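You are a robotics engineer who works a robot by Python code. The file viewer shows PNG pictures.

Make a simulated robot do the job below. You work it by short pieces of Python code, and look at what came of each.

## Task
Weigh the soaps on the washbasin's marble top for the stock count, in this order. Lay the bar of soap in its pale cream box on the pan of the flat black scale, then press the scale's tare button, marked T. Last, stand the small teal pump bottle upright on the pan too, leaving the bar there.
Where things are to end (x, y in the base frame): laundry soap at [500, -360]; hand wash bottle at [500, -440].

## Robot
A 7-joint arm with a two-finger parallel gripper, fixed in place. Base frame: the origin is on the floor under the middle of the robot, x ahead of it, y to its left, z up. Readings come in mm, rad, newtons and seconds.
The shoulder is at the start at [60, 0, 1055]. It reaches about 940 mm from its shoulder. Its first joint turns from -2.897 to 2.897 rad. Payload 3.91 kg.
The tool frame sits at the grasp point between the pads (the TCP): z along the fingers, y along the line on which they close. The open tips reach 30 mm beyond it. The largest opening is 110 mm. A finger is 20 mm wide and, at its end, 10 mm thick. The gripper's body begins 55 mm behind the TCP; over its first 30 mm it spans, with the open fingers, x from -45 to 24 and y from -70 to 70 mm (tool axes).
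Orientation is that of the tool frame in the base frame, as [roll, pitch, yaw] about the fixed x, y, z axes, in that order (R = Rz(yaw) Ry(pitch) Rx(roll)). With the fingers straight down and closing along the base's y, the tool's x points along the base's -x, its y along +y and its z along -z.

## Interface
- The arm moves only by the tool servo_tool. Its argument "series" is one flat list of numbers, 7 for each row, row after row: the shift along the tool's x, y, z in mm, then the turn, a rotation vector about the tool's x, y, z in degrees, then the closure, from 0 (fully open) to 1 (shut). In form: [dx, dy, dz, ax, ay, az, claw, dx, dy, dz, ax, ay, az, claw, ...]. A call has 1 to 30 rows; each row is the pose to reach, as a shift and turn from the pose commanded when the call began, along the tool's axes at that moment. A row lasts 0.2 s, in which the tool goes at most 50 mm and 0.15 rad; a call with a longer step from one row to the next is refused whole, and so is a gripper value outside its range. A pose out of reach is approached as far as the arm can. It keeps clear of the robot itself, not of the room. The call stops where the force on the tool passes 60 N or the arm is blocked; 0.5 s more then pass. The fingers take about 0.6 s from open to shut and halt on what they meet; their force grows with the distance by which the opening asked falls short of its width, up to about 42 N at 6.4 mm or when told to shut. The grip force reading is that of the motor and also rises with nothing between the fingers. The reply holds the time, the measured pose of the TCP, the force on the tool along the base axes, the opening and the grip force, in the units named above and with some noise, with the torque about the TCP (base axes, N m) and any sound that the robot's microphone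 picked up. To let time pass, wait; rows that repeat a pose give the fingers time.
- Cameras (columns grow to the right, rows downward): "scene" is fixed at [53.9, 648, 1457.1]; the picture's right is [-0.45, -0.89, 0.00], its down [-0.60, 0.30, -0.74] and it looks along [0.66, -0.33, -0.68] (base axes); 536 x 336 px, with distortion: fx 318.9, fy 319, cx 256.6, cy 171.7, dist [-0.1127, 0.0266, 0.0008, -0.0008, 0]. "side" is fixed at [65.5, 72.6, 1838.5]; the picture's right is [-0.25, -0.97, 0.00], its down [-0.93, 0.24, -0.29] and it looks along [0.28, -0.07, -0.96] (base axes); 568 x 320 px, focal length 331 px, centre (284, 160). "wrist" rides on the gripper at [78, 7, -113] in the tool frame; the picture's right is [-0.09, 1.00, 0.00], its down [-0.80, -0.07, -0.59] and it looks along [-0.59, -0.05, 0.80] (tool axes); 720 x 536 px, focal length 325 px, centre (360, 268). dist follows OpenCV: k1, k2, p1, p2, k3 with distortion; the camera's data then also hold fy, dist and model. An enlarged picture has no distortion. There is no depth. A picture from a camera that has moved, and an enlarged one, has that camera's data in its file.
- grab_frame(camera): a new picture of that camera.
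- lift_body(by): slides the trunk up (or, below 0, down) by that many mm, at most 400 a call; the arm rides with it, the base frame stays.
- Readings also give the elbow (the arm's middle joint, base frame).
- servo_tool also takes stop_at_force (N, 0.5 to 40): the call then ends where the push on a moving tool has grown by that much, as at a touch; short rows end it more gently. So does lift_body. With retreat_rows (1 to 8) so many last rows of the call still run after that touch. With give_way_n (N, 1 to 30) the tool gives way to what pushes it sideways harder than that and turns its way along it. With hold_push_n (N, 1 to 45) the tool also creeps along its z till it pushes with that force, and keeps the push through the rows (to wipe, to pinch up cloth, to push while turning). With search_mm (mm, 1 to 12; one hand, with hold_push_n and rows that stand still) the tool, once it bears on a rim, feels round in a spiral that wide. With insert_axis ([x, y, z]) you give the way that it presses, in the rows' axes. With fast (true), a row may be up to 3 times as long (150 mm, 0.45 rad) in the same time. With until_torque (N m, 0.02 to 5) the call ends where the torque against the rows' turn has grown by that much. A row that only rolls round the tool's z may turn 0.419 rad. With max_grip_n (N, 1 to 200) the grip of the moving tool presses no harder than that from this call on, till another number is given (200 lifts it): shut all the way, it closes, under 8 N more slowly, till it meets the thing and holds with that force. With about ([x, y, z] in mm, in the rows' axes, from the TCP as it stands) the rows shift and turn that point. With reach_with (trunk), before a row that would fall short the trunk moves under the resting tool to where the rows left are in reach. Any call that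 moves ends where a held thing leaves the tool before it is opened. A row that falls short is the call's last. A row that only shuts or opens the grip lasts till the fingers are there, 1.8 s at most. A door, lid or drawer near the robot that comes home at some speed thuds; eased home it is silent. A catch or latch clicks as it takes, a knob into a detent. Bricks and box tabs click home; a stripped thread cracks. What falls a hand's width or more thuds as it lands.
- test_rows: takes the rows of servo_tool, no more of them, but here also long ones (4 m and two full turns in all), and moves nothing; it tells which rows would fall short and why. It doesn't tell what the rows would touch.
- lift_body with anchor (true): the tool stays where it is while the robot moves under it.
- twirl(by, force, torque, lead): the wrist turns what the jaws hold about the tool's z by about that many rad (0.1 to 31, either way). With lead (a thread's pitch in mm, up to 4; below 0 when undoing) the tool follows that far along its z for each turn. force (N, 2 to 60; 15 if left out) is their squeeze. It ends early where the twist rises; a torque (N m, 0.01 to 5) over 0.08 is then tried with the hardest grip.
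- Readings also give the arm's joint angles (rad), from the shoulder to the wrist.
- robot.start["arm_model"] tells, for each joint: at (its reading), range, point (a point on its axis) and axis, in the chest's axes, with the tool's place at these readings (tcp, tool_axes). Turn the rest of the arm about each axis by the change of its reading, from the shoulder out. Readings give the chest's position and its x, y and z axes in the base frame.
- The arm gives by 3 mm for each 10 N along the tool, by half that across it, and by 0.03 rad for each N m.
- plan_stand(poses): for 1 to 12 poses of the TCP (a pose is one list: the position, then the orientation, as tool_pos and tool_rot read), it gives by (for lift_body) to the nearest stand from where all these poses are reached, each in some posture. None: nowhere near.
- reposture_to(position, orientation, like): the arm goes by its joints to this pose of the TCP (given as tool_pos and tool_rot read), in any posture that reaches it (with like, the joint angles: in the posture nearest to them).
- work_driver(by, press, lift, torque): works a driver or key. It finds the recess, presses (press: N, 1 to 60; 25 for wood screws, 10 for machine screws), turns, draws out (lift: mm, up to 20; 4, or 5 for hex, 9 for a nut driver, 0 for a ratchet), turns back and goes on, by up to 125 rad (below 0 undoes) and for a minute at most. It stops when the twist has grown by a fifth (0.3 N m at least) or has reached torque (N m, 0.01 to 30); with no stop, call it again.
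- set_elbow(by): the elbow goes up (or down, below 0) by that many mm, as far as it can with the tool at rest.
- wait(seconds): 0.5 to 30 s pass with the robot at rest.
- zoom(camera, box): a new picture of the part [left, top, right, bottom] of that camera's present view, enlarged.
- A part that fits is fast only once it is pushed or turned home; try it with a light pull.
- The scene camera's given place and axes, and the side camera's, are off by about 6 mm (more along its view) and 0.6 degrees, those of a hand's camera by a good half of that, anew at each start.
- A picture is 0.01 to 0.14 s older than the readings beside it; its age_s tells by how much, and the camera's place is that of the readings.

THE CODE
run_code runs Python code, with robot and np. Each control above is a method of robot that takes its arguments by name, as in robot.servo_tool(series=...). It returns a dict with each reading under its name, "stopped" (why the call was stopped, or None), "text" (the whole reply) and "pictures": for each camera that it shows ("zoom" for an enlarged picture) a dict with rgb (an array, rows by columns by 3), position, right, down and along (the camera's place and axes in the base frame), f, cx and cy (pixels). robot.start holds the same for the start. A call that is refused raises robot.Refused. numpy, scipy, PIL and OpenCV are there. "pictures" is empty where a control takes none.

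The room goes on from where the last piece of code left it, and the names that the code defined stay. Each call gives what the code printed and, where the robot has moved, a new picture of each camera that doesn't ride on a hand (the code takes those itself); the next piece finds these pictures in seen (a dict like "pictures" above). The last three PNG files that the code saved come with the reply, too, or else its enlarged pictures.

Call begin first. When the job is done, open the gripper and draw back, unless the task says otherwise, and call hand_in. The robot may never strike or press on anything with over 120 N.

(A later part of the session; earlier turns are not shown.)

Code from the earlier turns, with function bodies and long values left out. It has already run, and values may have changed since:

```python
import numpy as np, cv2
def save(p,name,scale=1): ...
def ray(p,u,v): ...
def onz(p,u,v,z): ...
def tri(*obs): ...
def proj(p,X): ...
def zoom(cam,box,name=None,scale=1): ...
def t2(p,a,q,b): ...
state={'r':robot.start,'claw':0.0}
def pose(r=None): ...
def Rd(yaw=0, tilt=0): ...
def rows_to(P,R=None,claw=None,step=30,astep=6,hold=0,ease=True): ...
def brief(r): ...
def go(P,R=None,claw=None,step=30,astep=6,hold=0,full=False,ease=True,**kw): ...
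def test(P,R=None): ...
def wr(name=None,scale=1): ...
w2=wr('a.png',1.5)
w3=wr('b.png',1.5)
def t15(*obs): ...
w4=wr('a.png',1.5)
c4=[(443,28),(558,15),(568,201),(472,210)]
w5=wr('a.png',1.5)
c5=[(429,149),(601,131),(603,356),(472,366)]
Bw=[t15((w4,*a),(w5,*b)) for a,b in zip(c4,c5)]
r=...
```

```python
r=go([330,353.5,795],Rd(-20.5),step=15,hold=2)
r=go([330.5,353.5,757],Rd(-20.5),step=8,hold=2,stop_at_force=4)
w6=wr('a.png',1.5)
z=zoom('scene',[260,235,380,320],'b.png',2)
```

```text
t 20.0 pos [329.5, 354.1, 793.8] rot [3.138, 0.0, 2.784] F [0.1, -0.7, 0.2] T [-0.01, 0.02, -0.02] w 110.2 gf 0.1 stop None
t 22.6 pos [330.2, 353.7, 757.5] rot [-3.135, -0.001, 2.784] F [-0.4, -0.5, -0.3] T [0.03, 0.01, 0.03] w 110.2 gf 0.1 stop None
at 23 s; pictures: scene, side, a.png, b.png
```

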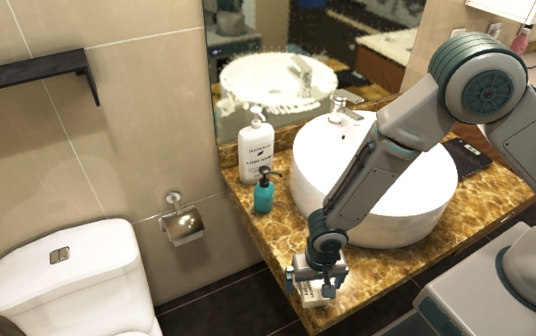

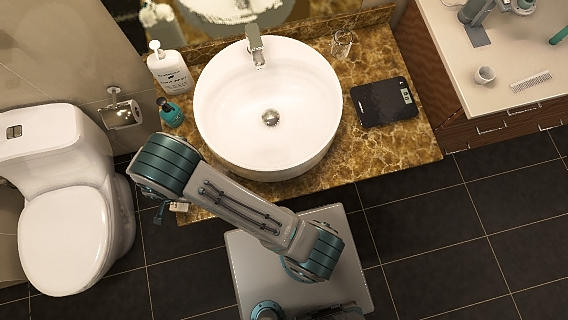

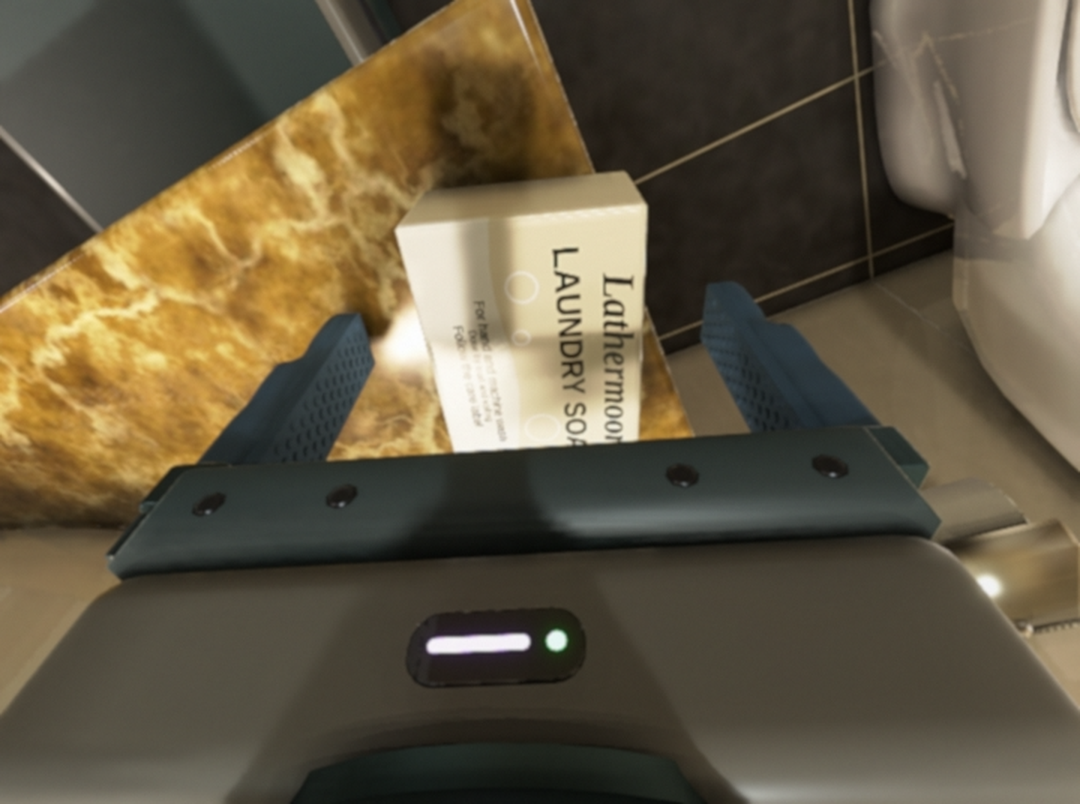

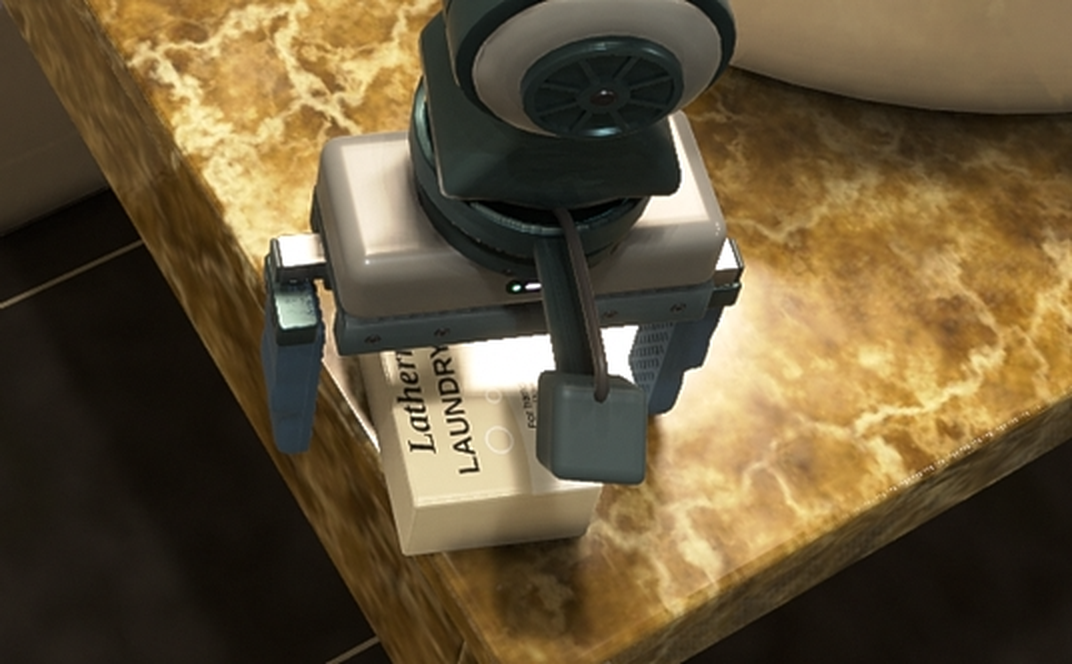

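```python
print(t15((w5,429,149),(w6,396,230)),t15((w5,601,131),(w6,647,205)),t15((w5,589,118),(w6,625,172)),t15((w5,447,133),(w6,428,192)))
p,R=pose()
for X in ([10,65,30],[-10,65,30],[10,-55,30]): print(X,(proj(z,p+R@np.array(X))*2).round())
```

```text
(array([276.3, 338.5, 746.2]), [0.0, 0.0]) (array([297.5, 397.2, 747.5]), [0.4, 0.4]) (array([296.4, 396.4, 714.1]), [0.8, 0.8]) (array([276.6, 338.8, 706.1]), [0.0, 0.0])
[10, 65, 30] [284. 434.]
[-10, 65, 30] [274. 376.]
[10, -55, 30] [643. 395.]
at 23 s; pictures: none, as the robot has not moved
```

```python
r=go([330.5,352.5,750],Rd(-20.5),step=4,hold=2,stop_at_force=4)
f0=robot.wait(seconds=1.0);print(f0['text'])
r=robot.servo_tool(series=[0,0,0,0,0,0,1]*3,max_grip_n=15);state['r']=r;state['claw']=1.0;print(r['text'])
w7=wr('a.png',1.5)
```

```text
t 23.5 pos [329.0, 351.8, 751.0] rot [3.139, -0.001, 2.784] F [0.4, -0.5, -0.4] T [-0.02, 0.0, -0.02] w 110.2 gf 0.1 stop None
clock: 24.5
tool_pos: [329.0, 351.9, 751.1]
tool_rot: [3.139, 0.001, 2.784]
contact_force: [-0.1, -0.1, 0.0]
mean force: [0.07, 0.18, -0.05]
ft_torque: [-0.01, -0.03, 0.0]
grip_width: 110.2
gripper_force: 0.1
joint angles: [-0.843, 0.841, 0.087, 2.018, -0.225, 0.29, 1.477]
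elbow: [262.3, 231.1, 1279.3]
trunk travel left (down, up): [-500.0, 110.0]
chest position: [-0.1, -0.3, 1054.6]
chest axes: [[1.0, 0.0, 0.0], [0.0, 1.0, -0.0002], [0.0, 0.0002, 1.0]]
clock: 28.7
tool_pos: [328.9, 351.6, 750.8]
tool_rot: [3.139, 0.0, 2.786]
contact_force: [0.0, 1.1, 1.0]
mean force: [0.09, 0.08, 0.38]
ft_torque: [0.02, -0.04, -0.04]
grip_width: 59.9
gripper_force: 12.5
joint angles: [-0.834, 0.843, 0.099, 2.018, -0.26, 0.29, 1.506]
elbow: [265.9, 231.2, 1280.4]
joints allow a turn about the tool's z of: [2.793, -5.236]
trunk travel left (down, up): [-500.0, 110.0]
chest position: [-0.1, -0.3, 1054.9]
chest axes: [[1.0, 0.0, 0.0], [0.0, 1.0, -0.0002], [0.0, 0.0002, 1.0]]
at 29 s; pictures: scene, side, a.png
```

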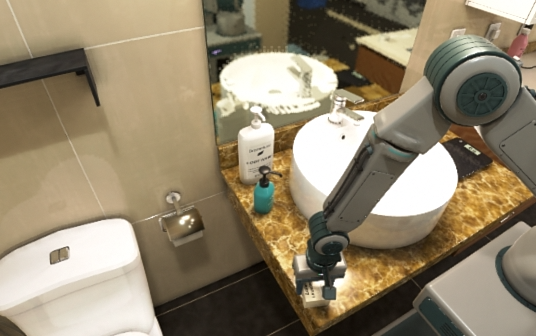

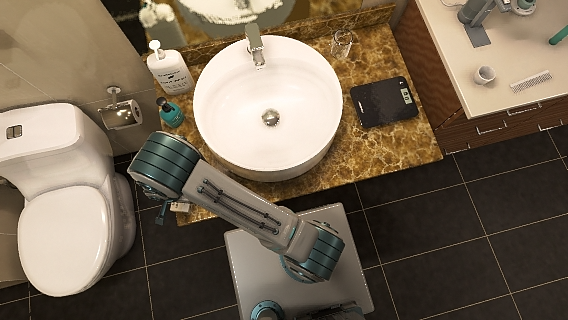

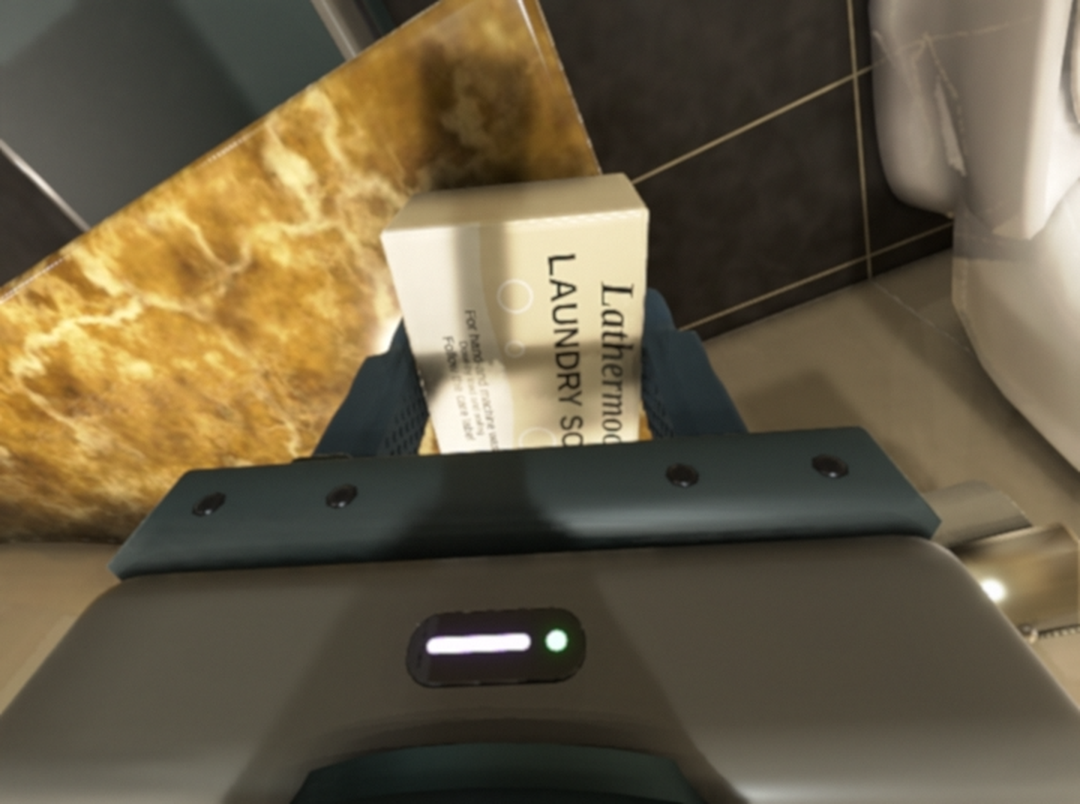

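```python
r=go([329,351.6,790],Rd(-20.5),step=10)
r=robot.wait(seconds=1.0);print(r['text']);state['r']=r
r=go([350,345,980],Rd(-20.5),step=25)
w8=wr('a.png',1.5)
```

```text
t 30.3 pos [330.3, 352.1, 790.1] rot [3.139, 0.0, 2.786] F [-1.5, -0.1, -2.7] T [-0.02, 0.0, -0.02] w 59.9 gf 12.3 stop None
clock: 31.3
tool_pos: [330.4, 352.2, 789.9]
tool_rot: [3.139, 0.0, 2.786]
contact_force: [-0.5, 0.6, -2.3]
mean force: [-0.04, 0.25, -2.15]
ft_torque: [0.01, -0.01, 0.0]
grip_width: 59.9
gripper_force: 12.8
joint angles: [-0.815, 0.747, 0.126, 2.042, -0.241, 0.365, 1.487]
elbow: [254.2, 212.2, 1310.7]
trunk travel left (down, up): [-500.0, 110.0]
chest position: [0.0, -0.2, 1054.9]
chest axes: [[1.0, 0.0, -0.0001], [0.0, 1.0, -0.0003], [0.0001, 0.0003, 1.0]]
t 33.6 pos [349.6, 344.9, 981.9] rot [3.139, 0.0, 2.786] F [0.0, 0.2, -1.8] T [-0.04, 0.02, 0.05] w 59.9 gf 11.9 stop None
at 34 s; pictures: scene, side, a.png
```

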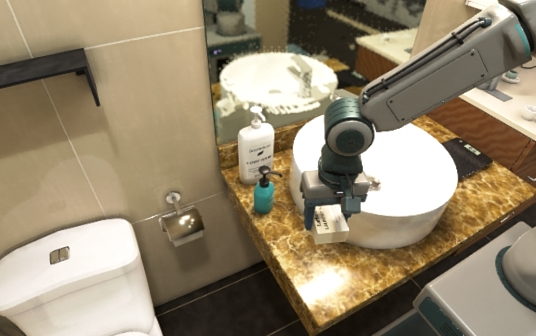

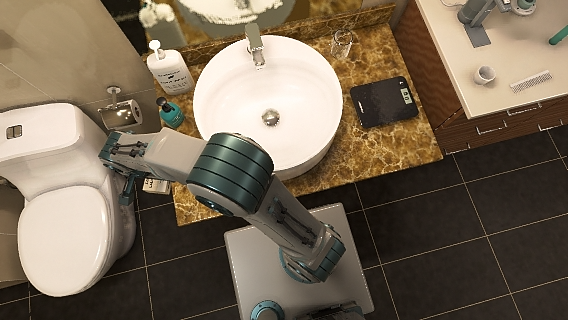

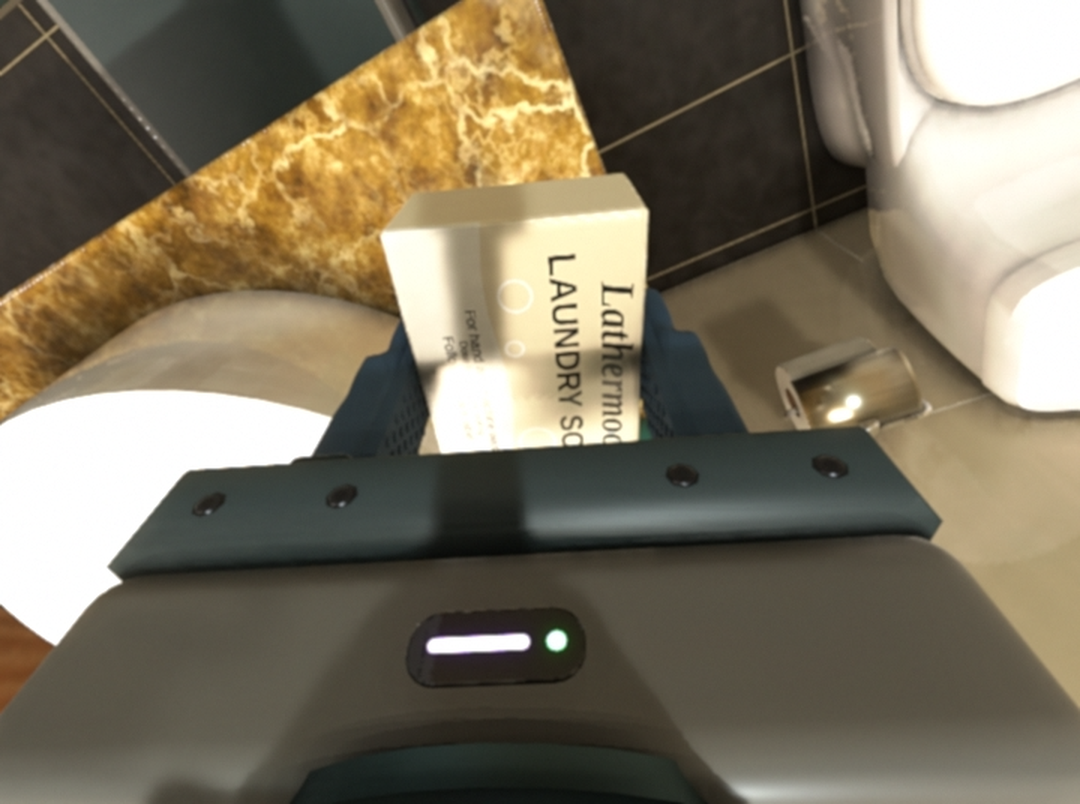

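```python
r=go([430,0,980],Rd(-10),step=30)
r=go([500,-360,980],Rd(0),step=30)
r=go([500,-360,810],Rd(0),step=20,hold=2)
w9=wr('a.png',1.5)
z=zoom('scene',[420,90,520,190],'b.png',2)
```

```text
t 36.9 pos [427.5, -1.4, 979.3] rot [-3.135, 0.002, 2.961] F [1.9, -0.2, -2.3] T [-0.01, 0.02, 0.01] w 59.9 gf 12.2 stop None
t 40.4 pos [501.0, -359.4, 980.4] rot [-3.141, -0.005, -3.141] F [0.1, 0.5, -1.7] T [0.0, 0.01, -0.03] w 59.9 gf 12.2 stop None
t 43.1 pos [500.8, -358.1, 808.7] rot [3.14, 0.0, 3.141] F [-0.9, -0.4, -2.1] T [0.0, -0.02, -0.03] w 59.9 gf 12.3 stop None
at 43 s; pictures: scene, side, a.png, b.png
```

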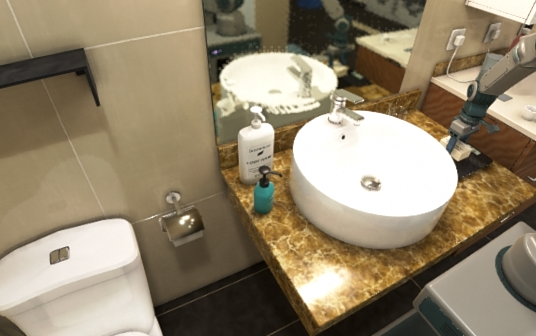

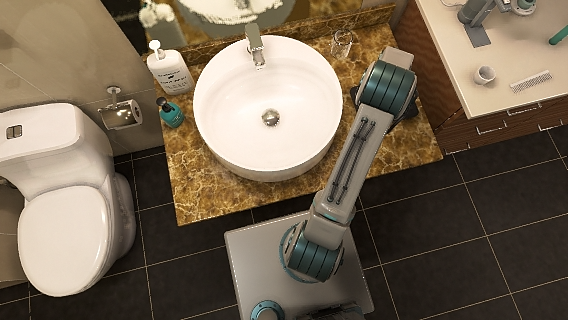

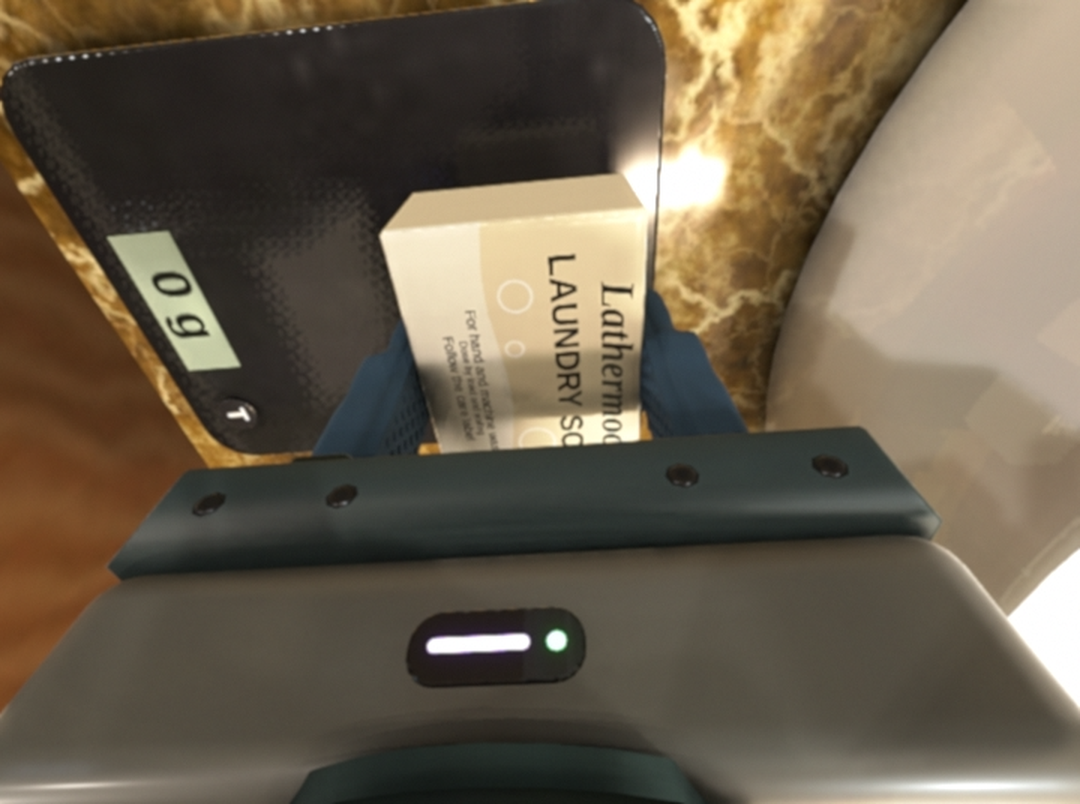

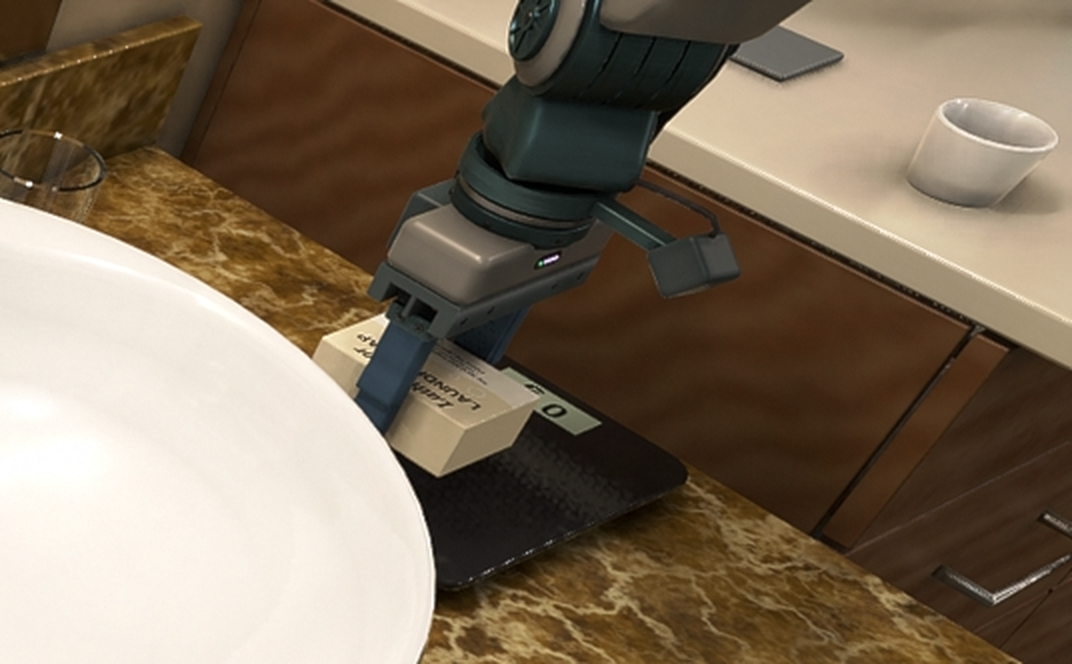

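```python
print('T',t15((w9,238,414),(w2,501,172),(w3,322,264)),'d1',t15((w9,241,367),(w2,519,116),(w3,330,219)))
r=go([499.5,-360,785],Rd(0),step=8,hold=1,stop_at_force=3)
r=go([499.5,-360,764],Rd(0),step=1.5,ease=False,stop_at_force=3,full=True)
r=robot.wait(seconds=1.0);print(r['text']);state['r']=r
w10=wr('a.png',1.5)
```

```text
T (array([ 552.1, -507.6,  739.7]), [1.0, 0.3, 0.7]) d1 (array([ 528.2, -495.6,  737.6]), [0.6, 0.3, 0.4])
t 44.6 pos [499.2, -361.7, 784.6] rot [3.14, 0.0, 3.141] F [0.2, -0.7, -1.8] T [0.01, 0.0, -0.01] w 59.9 gf 11.8 stop None
clock: 48.0
tool_pos: [499.2, -359.9, 768.4]
tool_rot: [3.14, 0.0, 3.141]
contact_force: [-0.5, 0.5, -0.7]
ft_torque: [-0.01, -0.04, -0.03]
grip_width: 59.9
gripper_force: 12.1
joint angles: [0.658, 0.974, -0.042, 1.555, 0.063, 0.616, -0.733]
elbow: [324.4, -204.6, 1236.7]
joints allow a turn about the tool's z of: [4.363, -2.967]
trunk travel left (down, up): [-500.0, 110.0]
chest position: [0.1, -0.7, 1054.5]
chest axes: [[1.0, 0.0, -0.0002], [0.0, 1.0, 0.0002], [0.0002, -0.0002, 1.0]]
stopped in row 14: the force on the tool changed by as much as was asked; the commanded pose now lies on the row's line, as far along as the tool got
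clock: 49.0
tool_pos: [499.2, -360.0, 768.5]
tool_rot: [3.14, 0.0, 3.141]
contact_force: [-0.2, -1.3, -1.9]
mean force: [0.03, 0.07, -1.58]
ft_torque: [0.01, 0.03, 0.02]
grip_width: 59.9
gripper_force: 11.8
joint angles: [0.658, 0.974, -0.042, 1.553, 0.063, 0.616, -0.733]
elbow: [324.4, -204.6, 1236.7]
trunk travel left (down, up): [-500.0, 110.0]
chest position: [0.1, -0.7, 1054.5]
chest axes: [[1.0, 0.0, -0.0002], [0.0, 1.0, 0.0002], [0.0002, -0.0002, 1.0]]
at 49 s; pictures: scene, side, a.png
```

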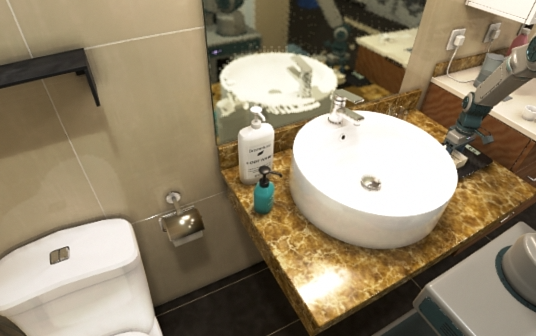

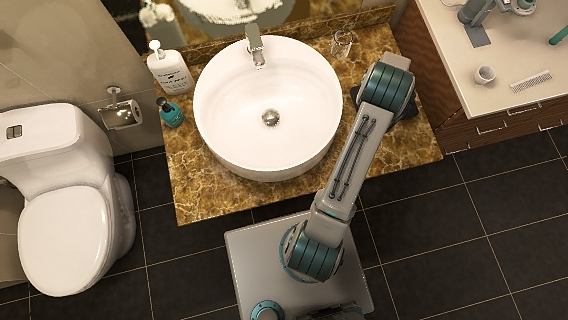

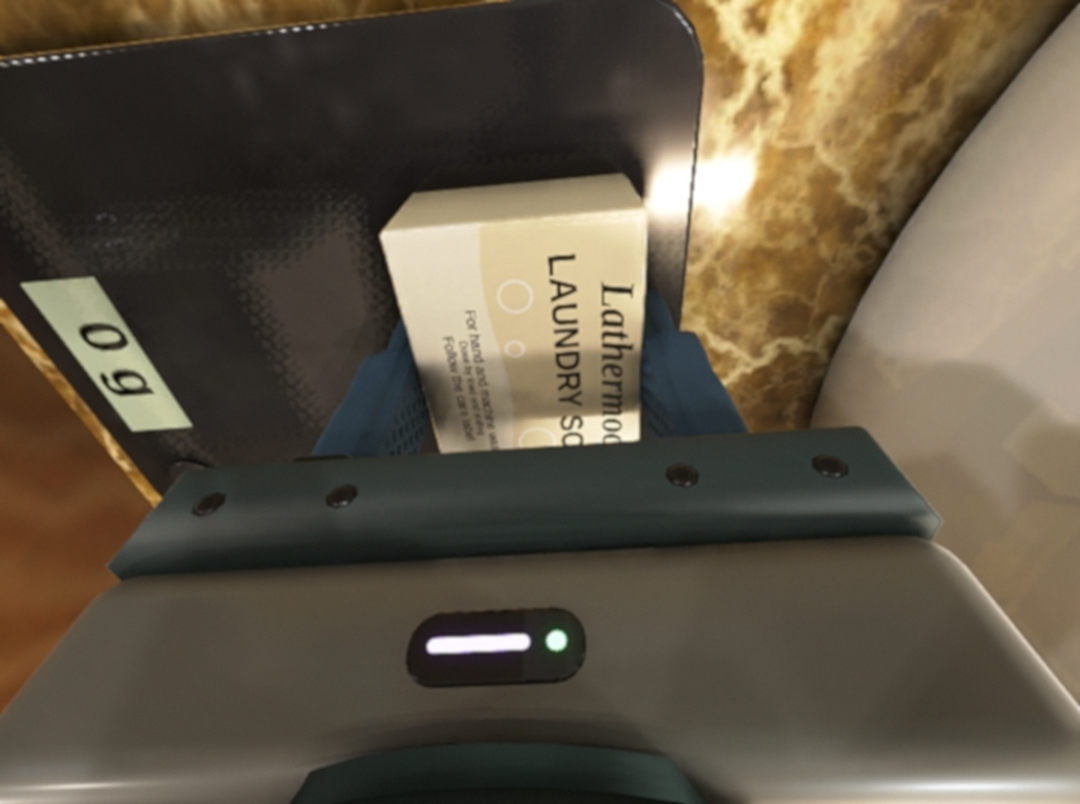

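```python
r=robot.servo_tool(series=[0,0,0.6,0,0,0,1]*4);state['r']=r;print(r['text'])
r=robot.servo_tool(series=[0,0,0,0,0,0,0.4, 0,0,0,0,0,0,0.25, 0,0,0,0,0,0,0.25]);state['r']=r;state['claw']=0.25;brief(r)
p,R=pose()
r=go([p[0],p[1],860],Rd(0),step=15,hold=2)
r=robot.wait(seconds=2.0);state['r']=r;brief(r)
w11=wr('a.png',1.5)
```

```text
clock: 49.9
tool_pos: [499.2, -360.0, 768.5]
tool_rot: [3.14, 0.0, 3.141]
contact_force: [-0.4, -0.1, -2.5]
mean force: [0.19, 0.19, -2.11]
ft_torque: [-0.01, -0.03, -0.03]
grip_width: 59.9
gripper_force: 12.6
joint angles: [0.658, 0.974, -0.042, 1.553, 0.063, 0.616, -0.733]
elbow: [324.4, -204.6, 1236.7]
joints allow a turn about the tool's z of: [4.363, -2.967]
trunk travel left (down, up): [-500.0, 110.0]
chest position: [0.1, -0.7, 1054.5]
chest axes: [[1.0, 0.0, -0.0002], [0.0, 1.0, 0.0002], [0.0002, -0.0002, 1.0]]
t 51.1 pos [498.8, -359.8, 768.4] rot [-3.138, 0.004, 3.141] F [0.0, 0.6, -0.4] T [0.0, 0.01, 0.01] w 82.8 gf 0.1 stop None
t 53.4 pos [499.1, -360.0, 857.6] rot [3.139, 0.0, 3.14] F [0.1, -0.5, -0.5] T [0.03, 0.03, -0.03] w 82.8 gf 0.1 stop None
t 55.4 pos [499.2, -360.0, 857.3] rot [3.139, 0.0, 3.14] F [0.3, -0.3, 0.4] T [-0.04, 0.0, -0.02] w 82.8 gf 0.0 stop None
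at 55 s; pictures: scene, side, a.png
```

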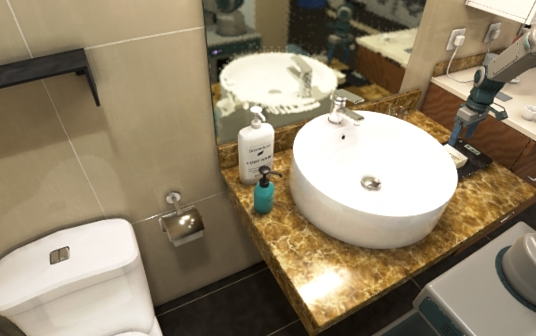

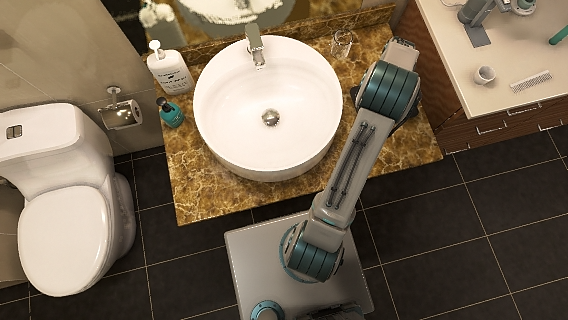

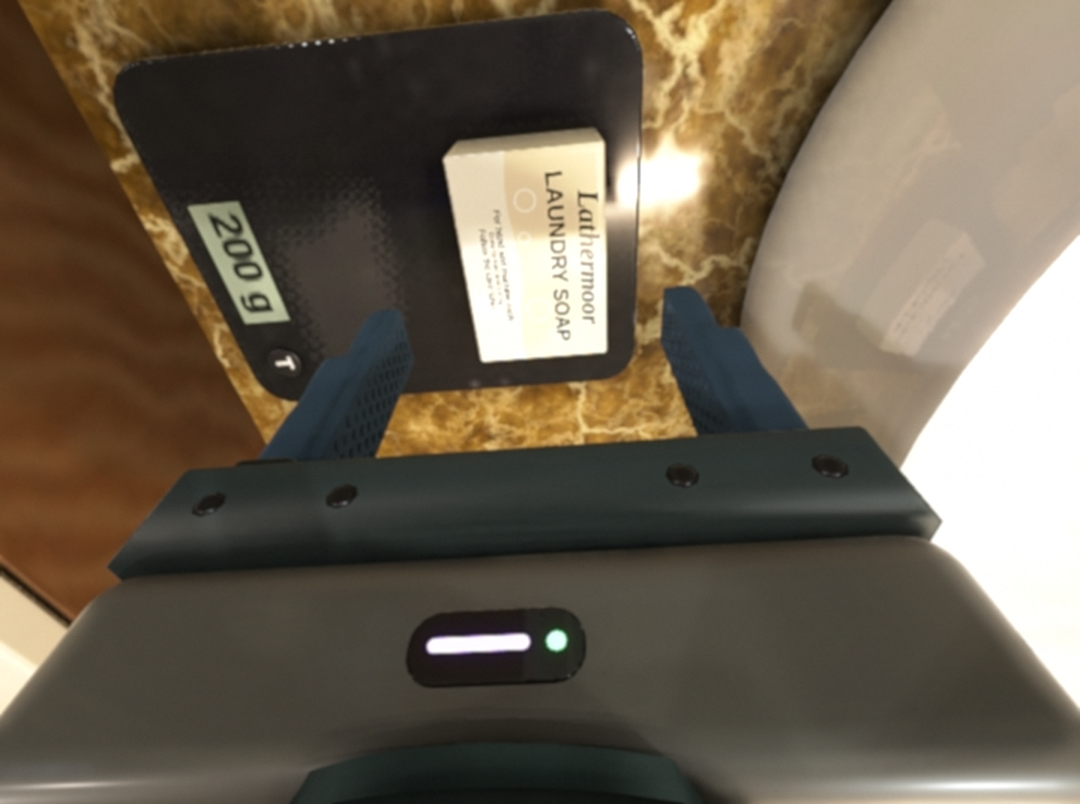

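```python
c11=[(444,156),(605,140),(607,353),(480,362)]
for zz in (764,770):
    q=np.array([onz(w11,u/1.5,v/1.5,zz) for u,v in c11]);print(q.mean(0).round(1),[round(np.linalg.norm(q[i]-q[(i+1)%4]),1) for i in range(4)])
r=robot.servo_tool(series=[0,0,0,0,0,0,1]*2,max_grip_n=15);state['r']=r;state['claw']=1.0;brief(r)
r=go([553,-508,840],Rd(0),step=25)
r=go([553,-508,790],Rd(0),step=12,hold=2)
w12=wr('a.png',1.5)
zw=zoom('wrist',[280,130,440,250],'b.png',1.5)
z=zoom('scene',[440,125,510,185],'c.png',2)
```

```text
[ 499.6 -362.1  764. ] [np.float64(61.7), np.float64(93.5), np.float64(63.0), np.float64(93.1)]
[ 497.3 -361.9  770. ] [np.float64(60.0), np.float64(90.8), np.float64(61.2), np.float64(90.4)]
t 60.8 pos [498.0, -361.5, 858.3] rot [3.137, -0.002, 3.14] F [-0.2, 0.2, 0.0] T [0.06, -0.02, 0.01] w 0.0 gf 10.4 stop None
t 63.1 pos [554.1, -506.4, 842.6] rot [3.137, -0.002, 3.14] F [0.0, 1.2, -0.8] T [0.0, 0.0, 0.02] w 0.0 gf 9.6 stop None
t 64.9 pos [554.1, -507.7, 788.4] rot [-3.136, 0.001, -3.132] F [0.4, 0.0, 0.8] T [-0.02, 0.0, 0.01] w 0.0 gf 10.2 stop None
at 65 s; pictures: scene, side, a.png, b.png, c.png
```

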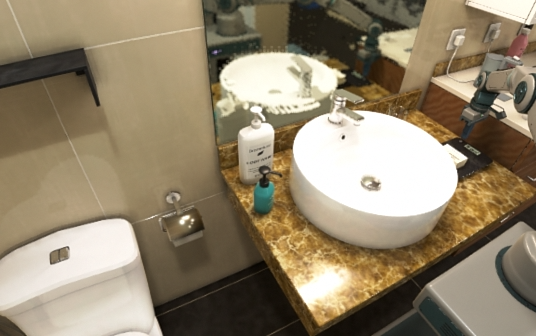

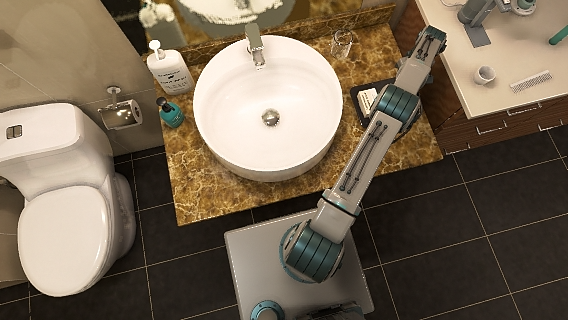

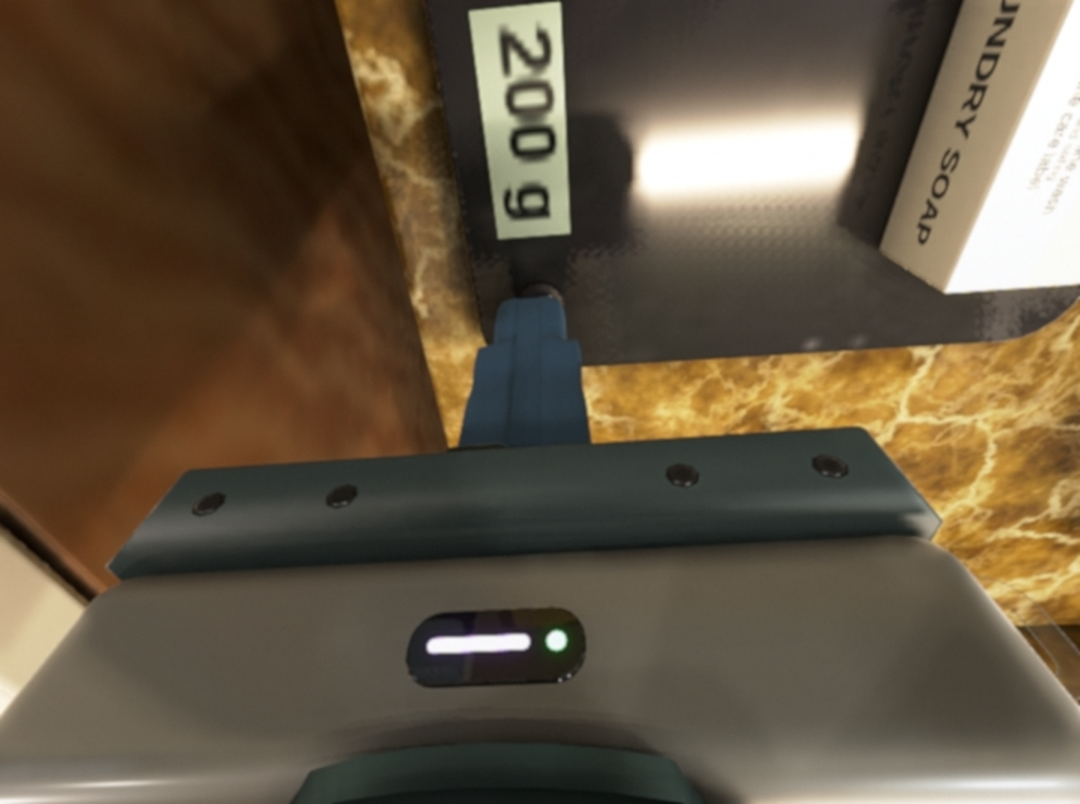

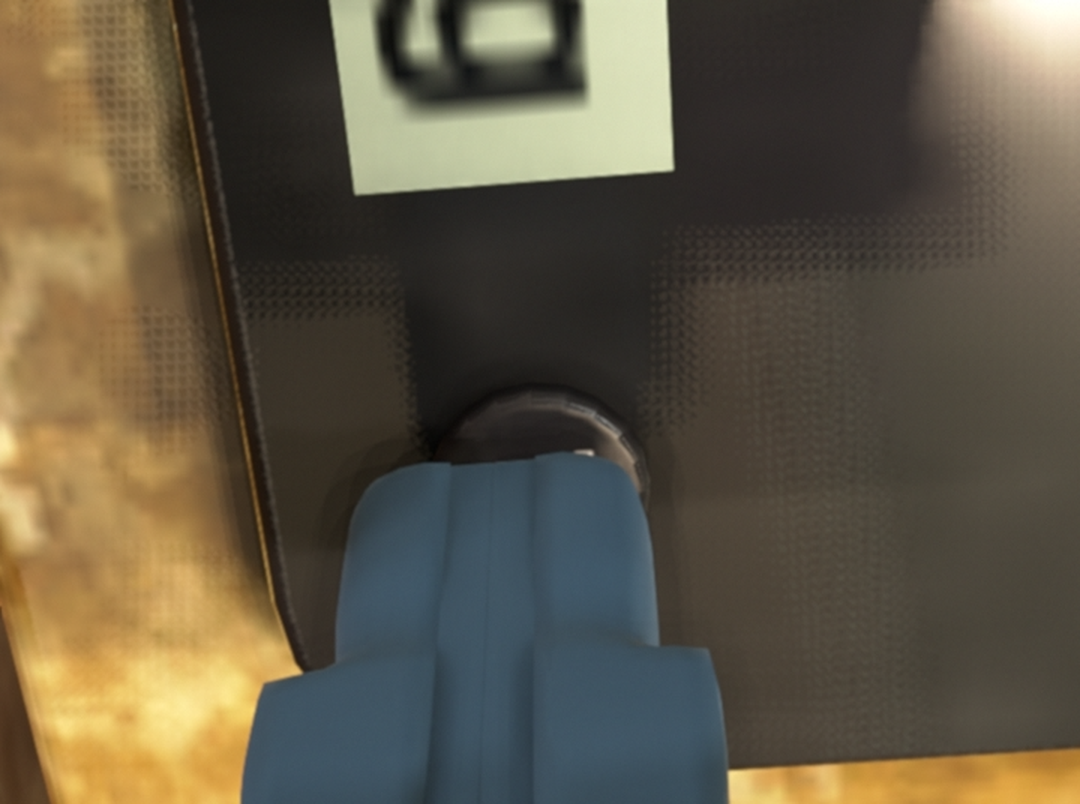

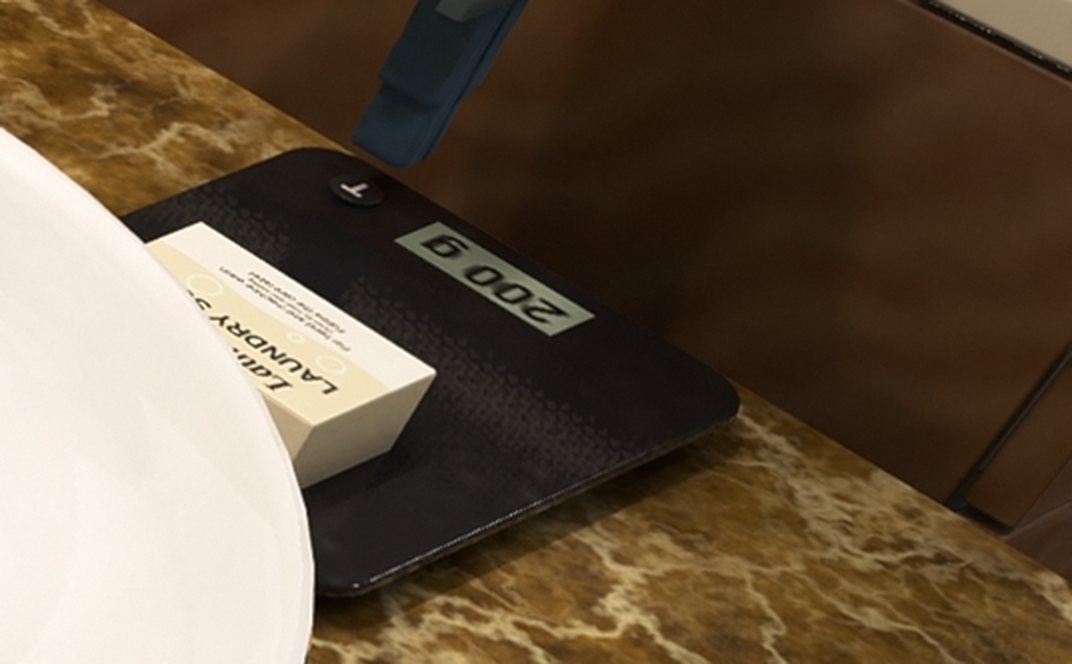

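```python
print(t15((w12,571,233),(w11,291,320),(w9,241,367),(w2,519,116)),t15((w12,498,240),(w11,245,324),(w9,188,371),(w2,468,120)))
for zz in (730,735):
    print(zz,onz(zw,674/1.5,171/1.5,zz).round(1),onz(zw,355/1.5,195/1.5,zz).round(1),'key near edge',onz(zw,535/1.5,386/1.5,zz+2).round(1))
print('tip near edge',onz(zw,492/1.5,461/1.5,758.4).round(1), pose()[0])
```

```text
(array([ 528.1, -495.8,  736.2]), [1.3, 0.5, 1.2, 0.0]) (array([ 528. , -520.7,  736.6]), [0.8, 0.4, 1.0, 0.5])
730 [ 528.9 -496.4  730. ] [ 528.9 -521.5  730. ] key near edge [ 544.8 -508.5  732. ]
735 [ 527.3 -496.5  735. ] [ 527.3 -520.9  735. ] key near edge [ 542.7 -508.3  737. ]
tip near edge [ 539.2 -510.9  758.4] [ 554.1 -507.7  788.4]
at 65 s; pictures: none, as the robot has not moved
```

```python
p,R=pose(); tip=p+R@np.array([0,0,30])
pp=proj(z,tip)*2; print(tip,pp)
off=np.array([390,149])-pp
for zz in (730,733,736): print(onz(z,*((np.array([355,187])-off)/2),zz).round(1))
```

```text
[ 554.13160756 -507.86748324  758.40048417] [387.02983574 136.01249143]
[ 564.4 -521.8  730. ]
[ 562.3 -516.9  733. ]
[ 560.2 -512.1  736. ]
at 65 s; pictures: none, as the robot has not moved
```

```python
r=go([557,-506,773],Rd(0),step=4,hold=2,stop_at_force=3)
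z=zoom('scene',[455,135,495,165],'c.png',2)
zw=zoom('wrist',[280,130,440,250],'b.png',1.5)
```

```text
t 66.7 pos [557.5, -507.0, 773.3] rot [-3.141, 0.004, 3.14] F [0.5, -0.2, -1.2] T [0.03, 0.0, 0.02] w 0.0 gf 10.0 stop None
at 67 s; pictures: scene, side, c.png, b.png
```

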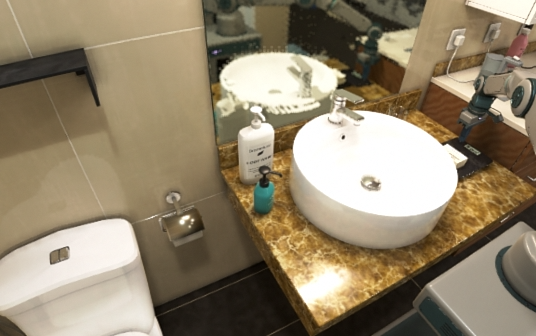

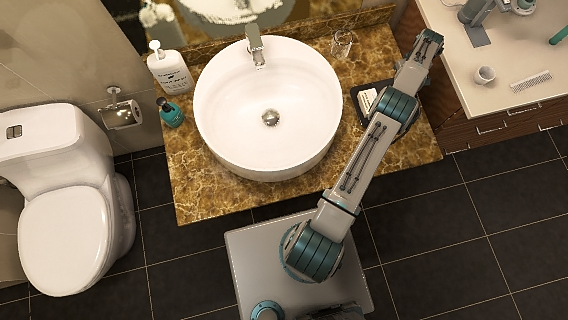

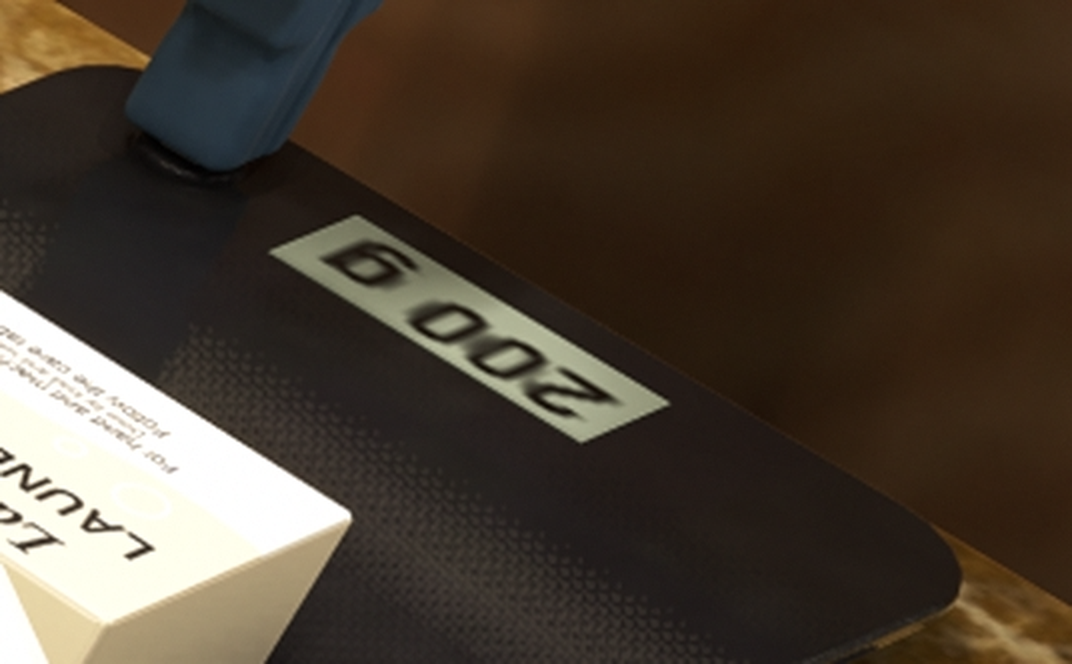

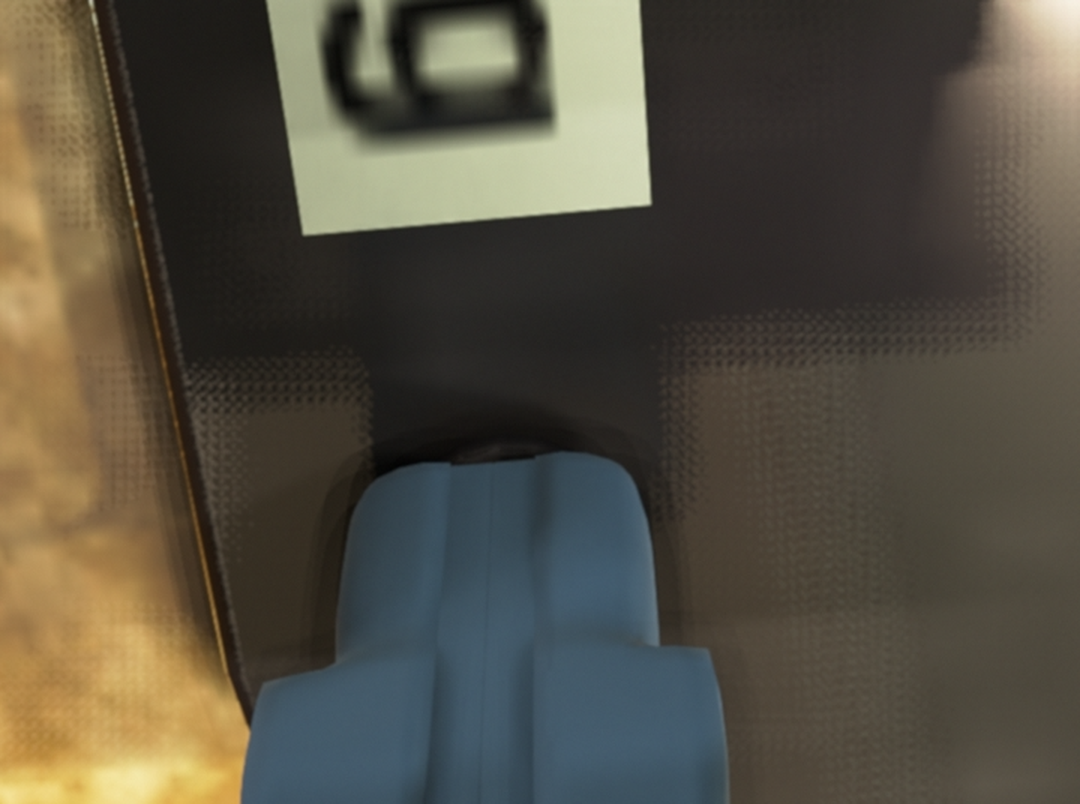

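```python
rows=[[0,0,float(k),0,0,0,1] for k in range(1,15)]+[[0,0,8,0,0,0,1],[0,0,-2,0,0,0,1],[0,0,-14,0,0,0,1]]
r=robot.servo_tool(series=[x for q in rows for x in q],stop_at_force=5,retreat_rows=3);state['r']=r;print(r['text'])
r=robot.wait(seconds=2.0);state['r']=r;brief(r)
w13=wr('a.png',1.5)
```

```text
clock: 70.1
tool_pos: [556.4, -506.6, 795.1]
tool_rot: [-3.141, 0.004, 3.14]
contact_force: [-0.1, 0.7, -0.1]
ft_torque: [-0.03, 0.0, -0.01]
grip_width: 0.0
gripper_force: 10.0
joint angles: [0.784, 1.309, -0.038, 0.705, 0.045, 1.124, -0.813]
elbow: [325.3, -268.1, 1117.4]
joints allow a turn about the tool's z of: [4.014, -2.443]
a touch in row 9; it went on from row 15
trunk travel left (down, up): [-500.0, 110.0]
chest position: [0.1, -0.7, 1054.5]
chest axes: [[1.0, 0.0, -0.0002], [0.0, 1.0, 0.0002], [0.0002, -0.0002, 1.0]]
heard: click
t 72.1 pos [556.3, -506.5, 795.0] rot [-3.141, 0.004, 3.14] F [1.0, -0.1, 0.3] T [0.03, 0.01, 0.02] w 0.0 gf 10.1 stop None
at 72 s; pictures: scene, side, a.png
```

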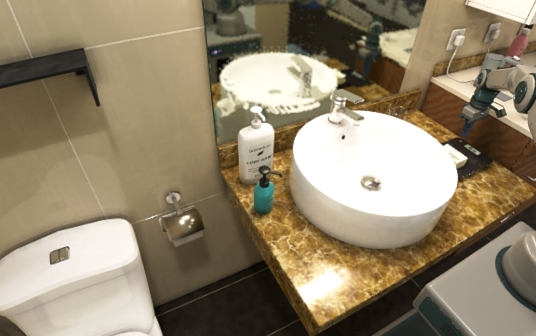

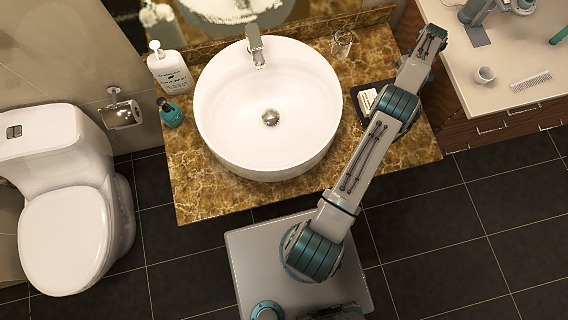

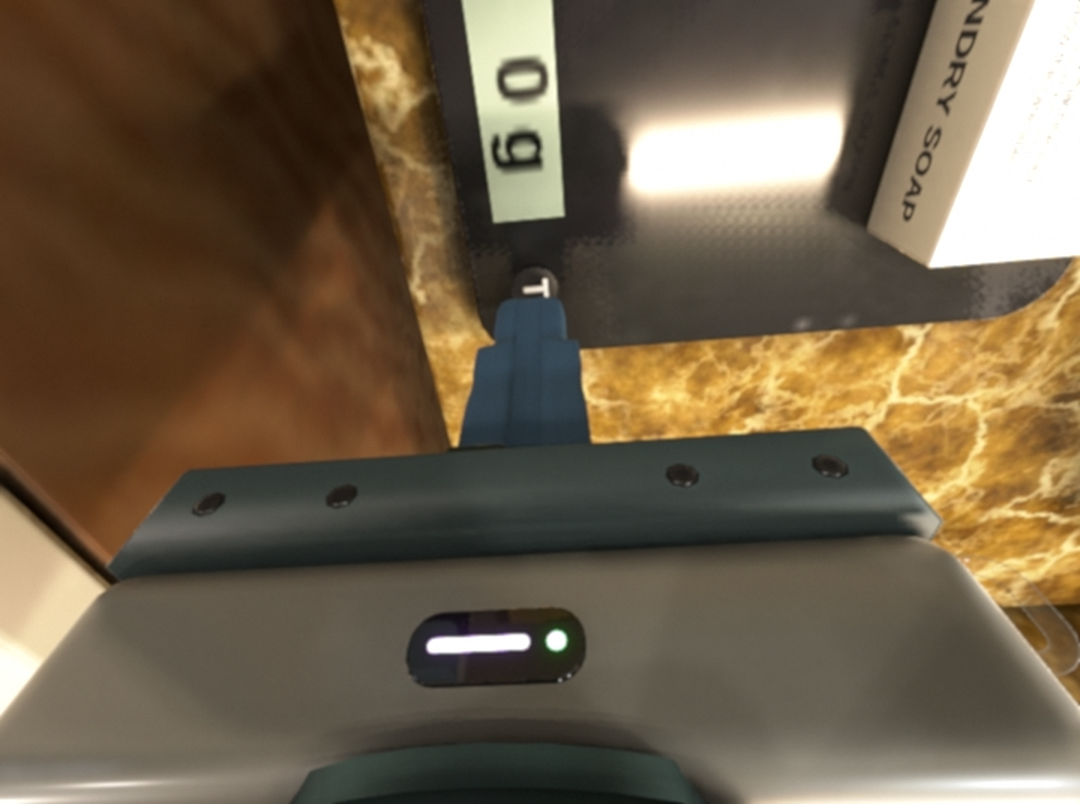

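```python
r=go([520,-470,1000],Rd(0),step=30)
r=go([470,0,1020],Rd(-20),step=40,claw=0.0)
test([620,335,1000],Rd(-46.5))
r=go([560,350,1000],Rd(-46.5),step=35,hold=2)
w14=wr('a.png',1.5)
r=go([635,335,975],Rd(-46.5),step=20,hold=2,full=True)
w15=wr('b.png',1.5)
```

```text
t 74.5 pos [520.7, -468.4, 1002.4] rot [3.138, 0.001, -3.14] F [0.9, -0.1, 0.6] T [0.01, -0.04, 0.03] w 0.0 gf 9.9 stop None
t 77.7 pos [471.3, 0.8, 1017.7] rot [-3.137, 0.006, 2.79] F [-0.3, 0.9, 0.3] T [0.03, 0.02, -0.02] w 110.0 gf 0.1 stop None
every row is in reach
t 80.8 pos [561.2, 348.2, 999.9] rot [-3.138, -0.006, 2.33] F [-0.2, 0.6, 0.2] T [-0.03, 0.02, 0.0] w 110.0 gf 0.0 stop None
clock: 82.5
tool_pos: [632.9, 335.4, 975.5]
tool_rot: [-3.136, 0.001, 2.328]
contact_force: [0.3, 0.4, -0.3]
mean force: [0.01, 0.4, -0.49]
ft_torque: [-0.04, -0.01, -0.03]
grip_width: 110.0
gripper_force: 0.1
joint angles: [-0.513, 0.904, 0.031, 1.002, -0.028, 1.239, 1.356]
elbow: [338.0, 155.8, 1257.9]
joints allow a turn about the tool's z of: [1.92, -4.712]
trunk travel left (down, up): [-500.0, 110.0]
chest position: [-0.1, -0.3, 1054.5]
chest axes: [[1.0, 0.0, 0.0001], [0.0, 1.0, -0.0002], [-0.0001, 0.0002, 1.0]]
at 83 s; pictures: scene, side, a.png, b.png
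```

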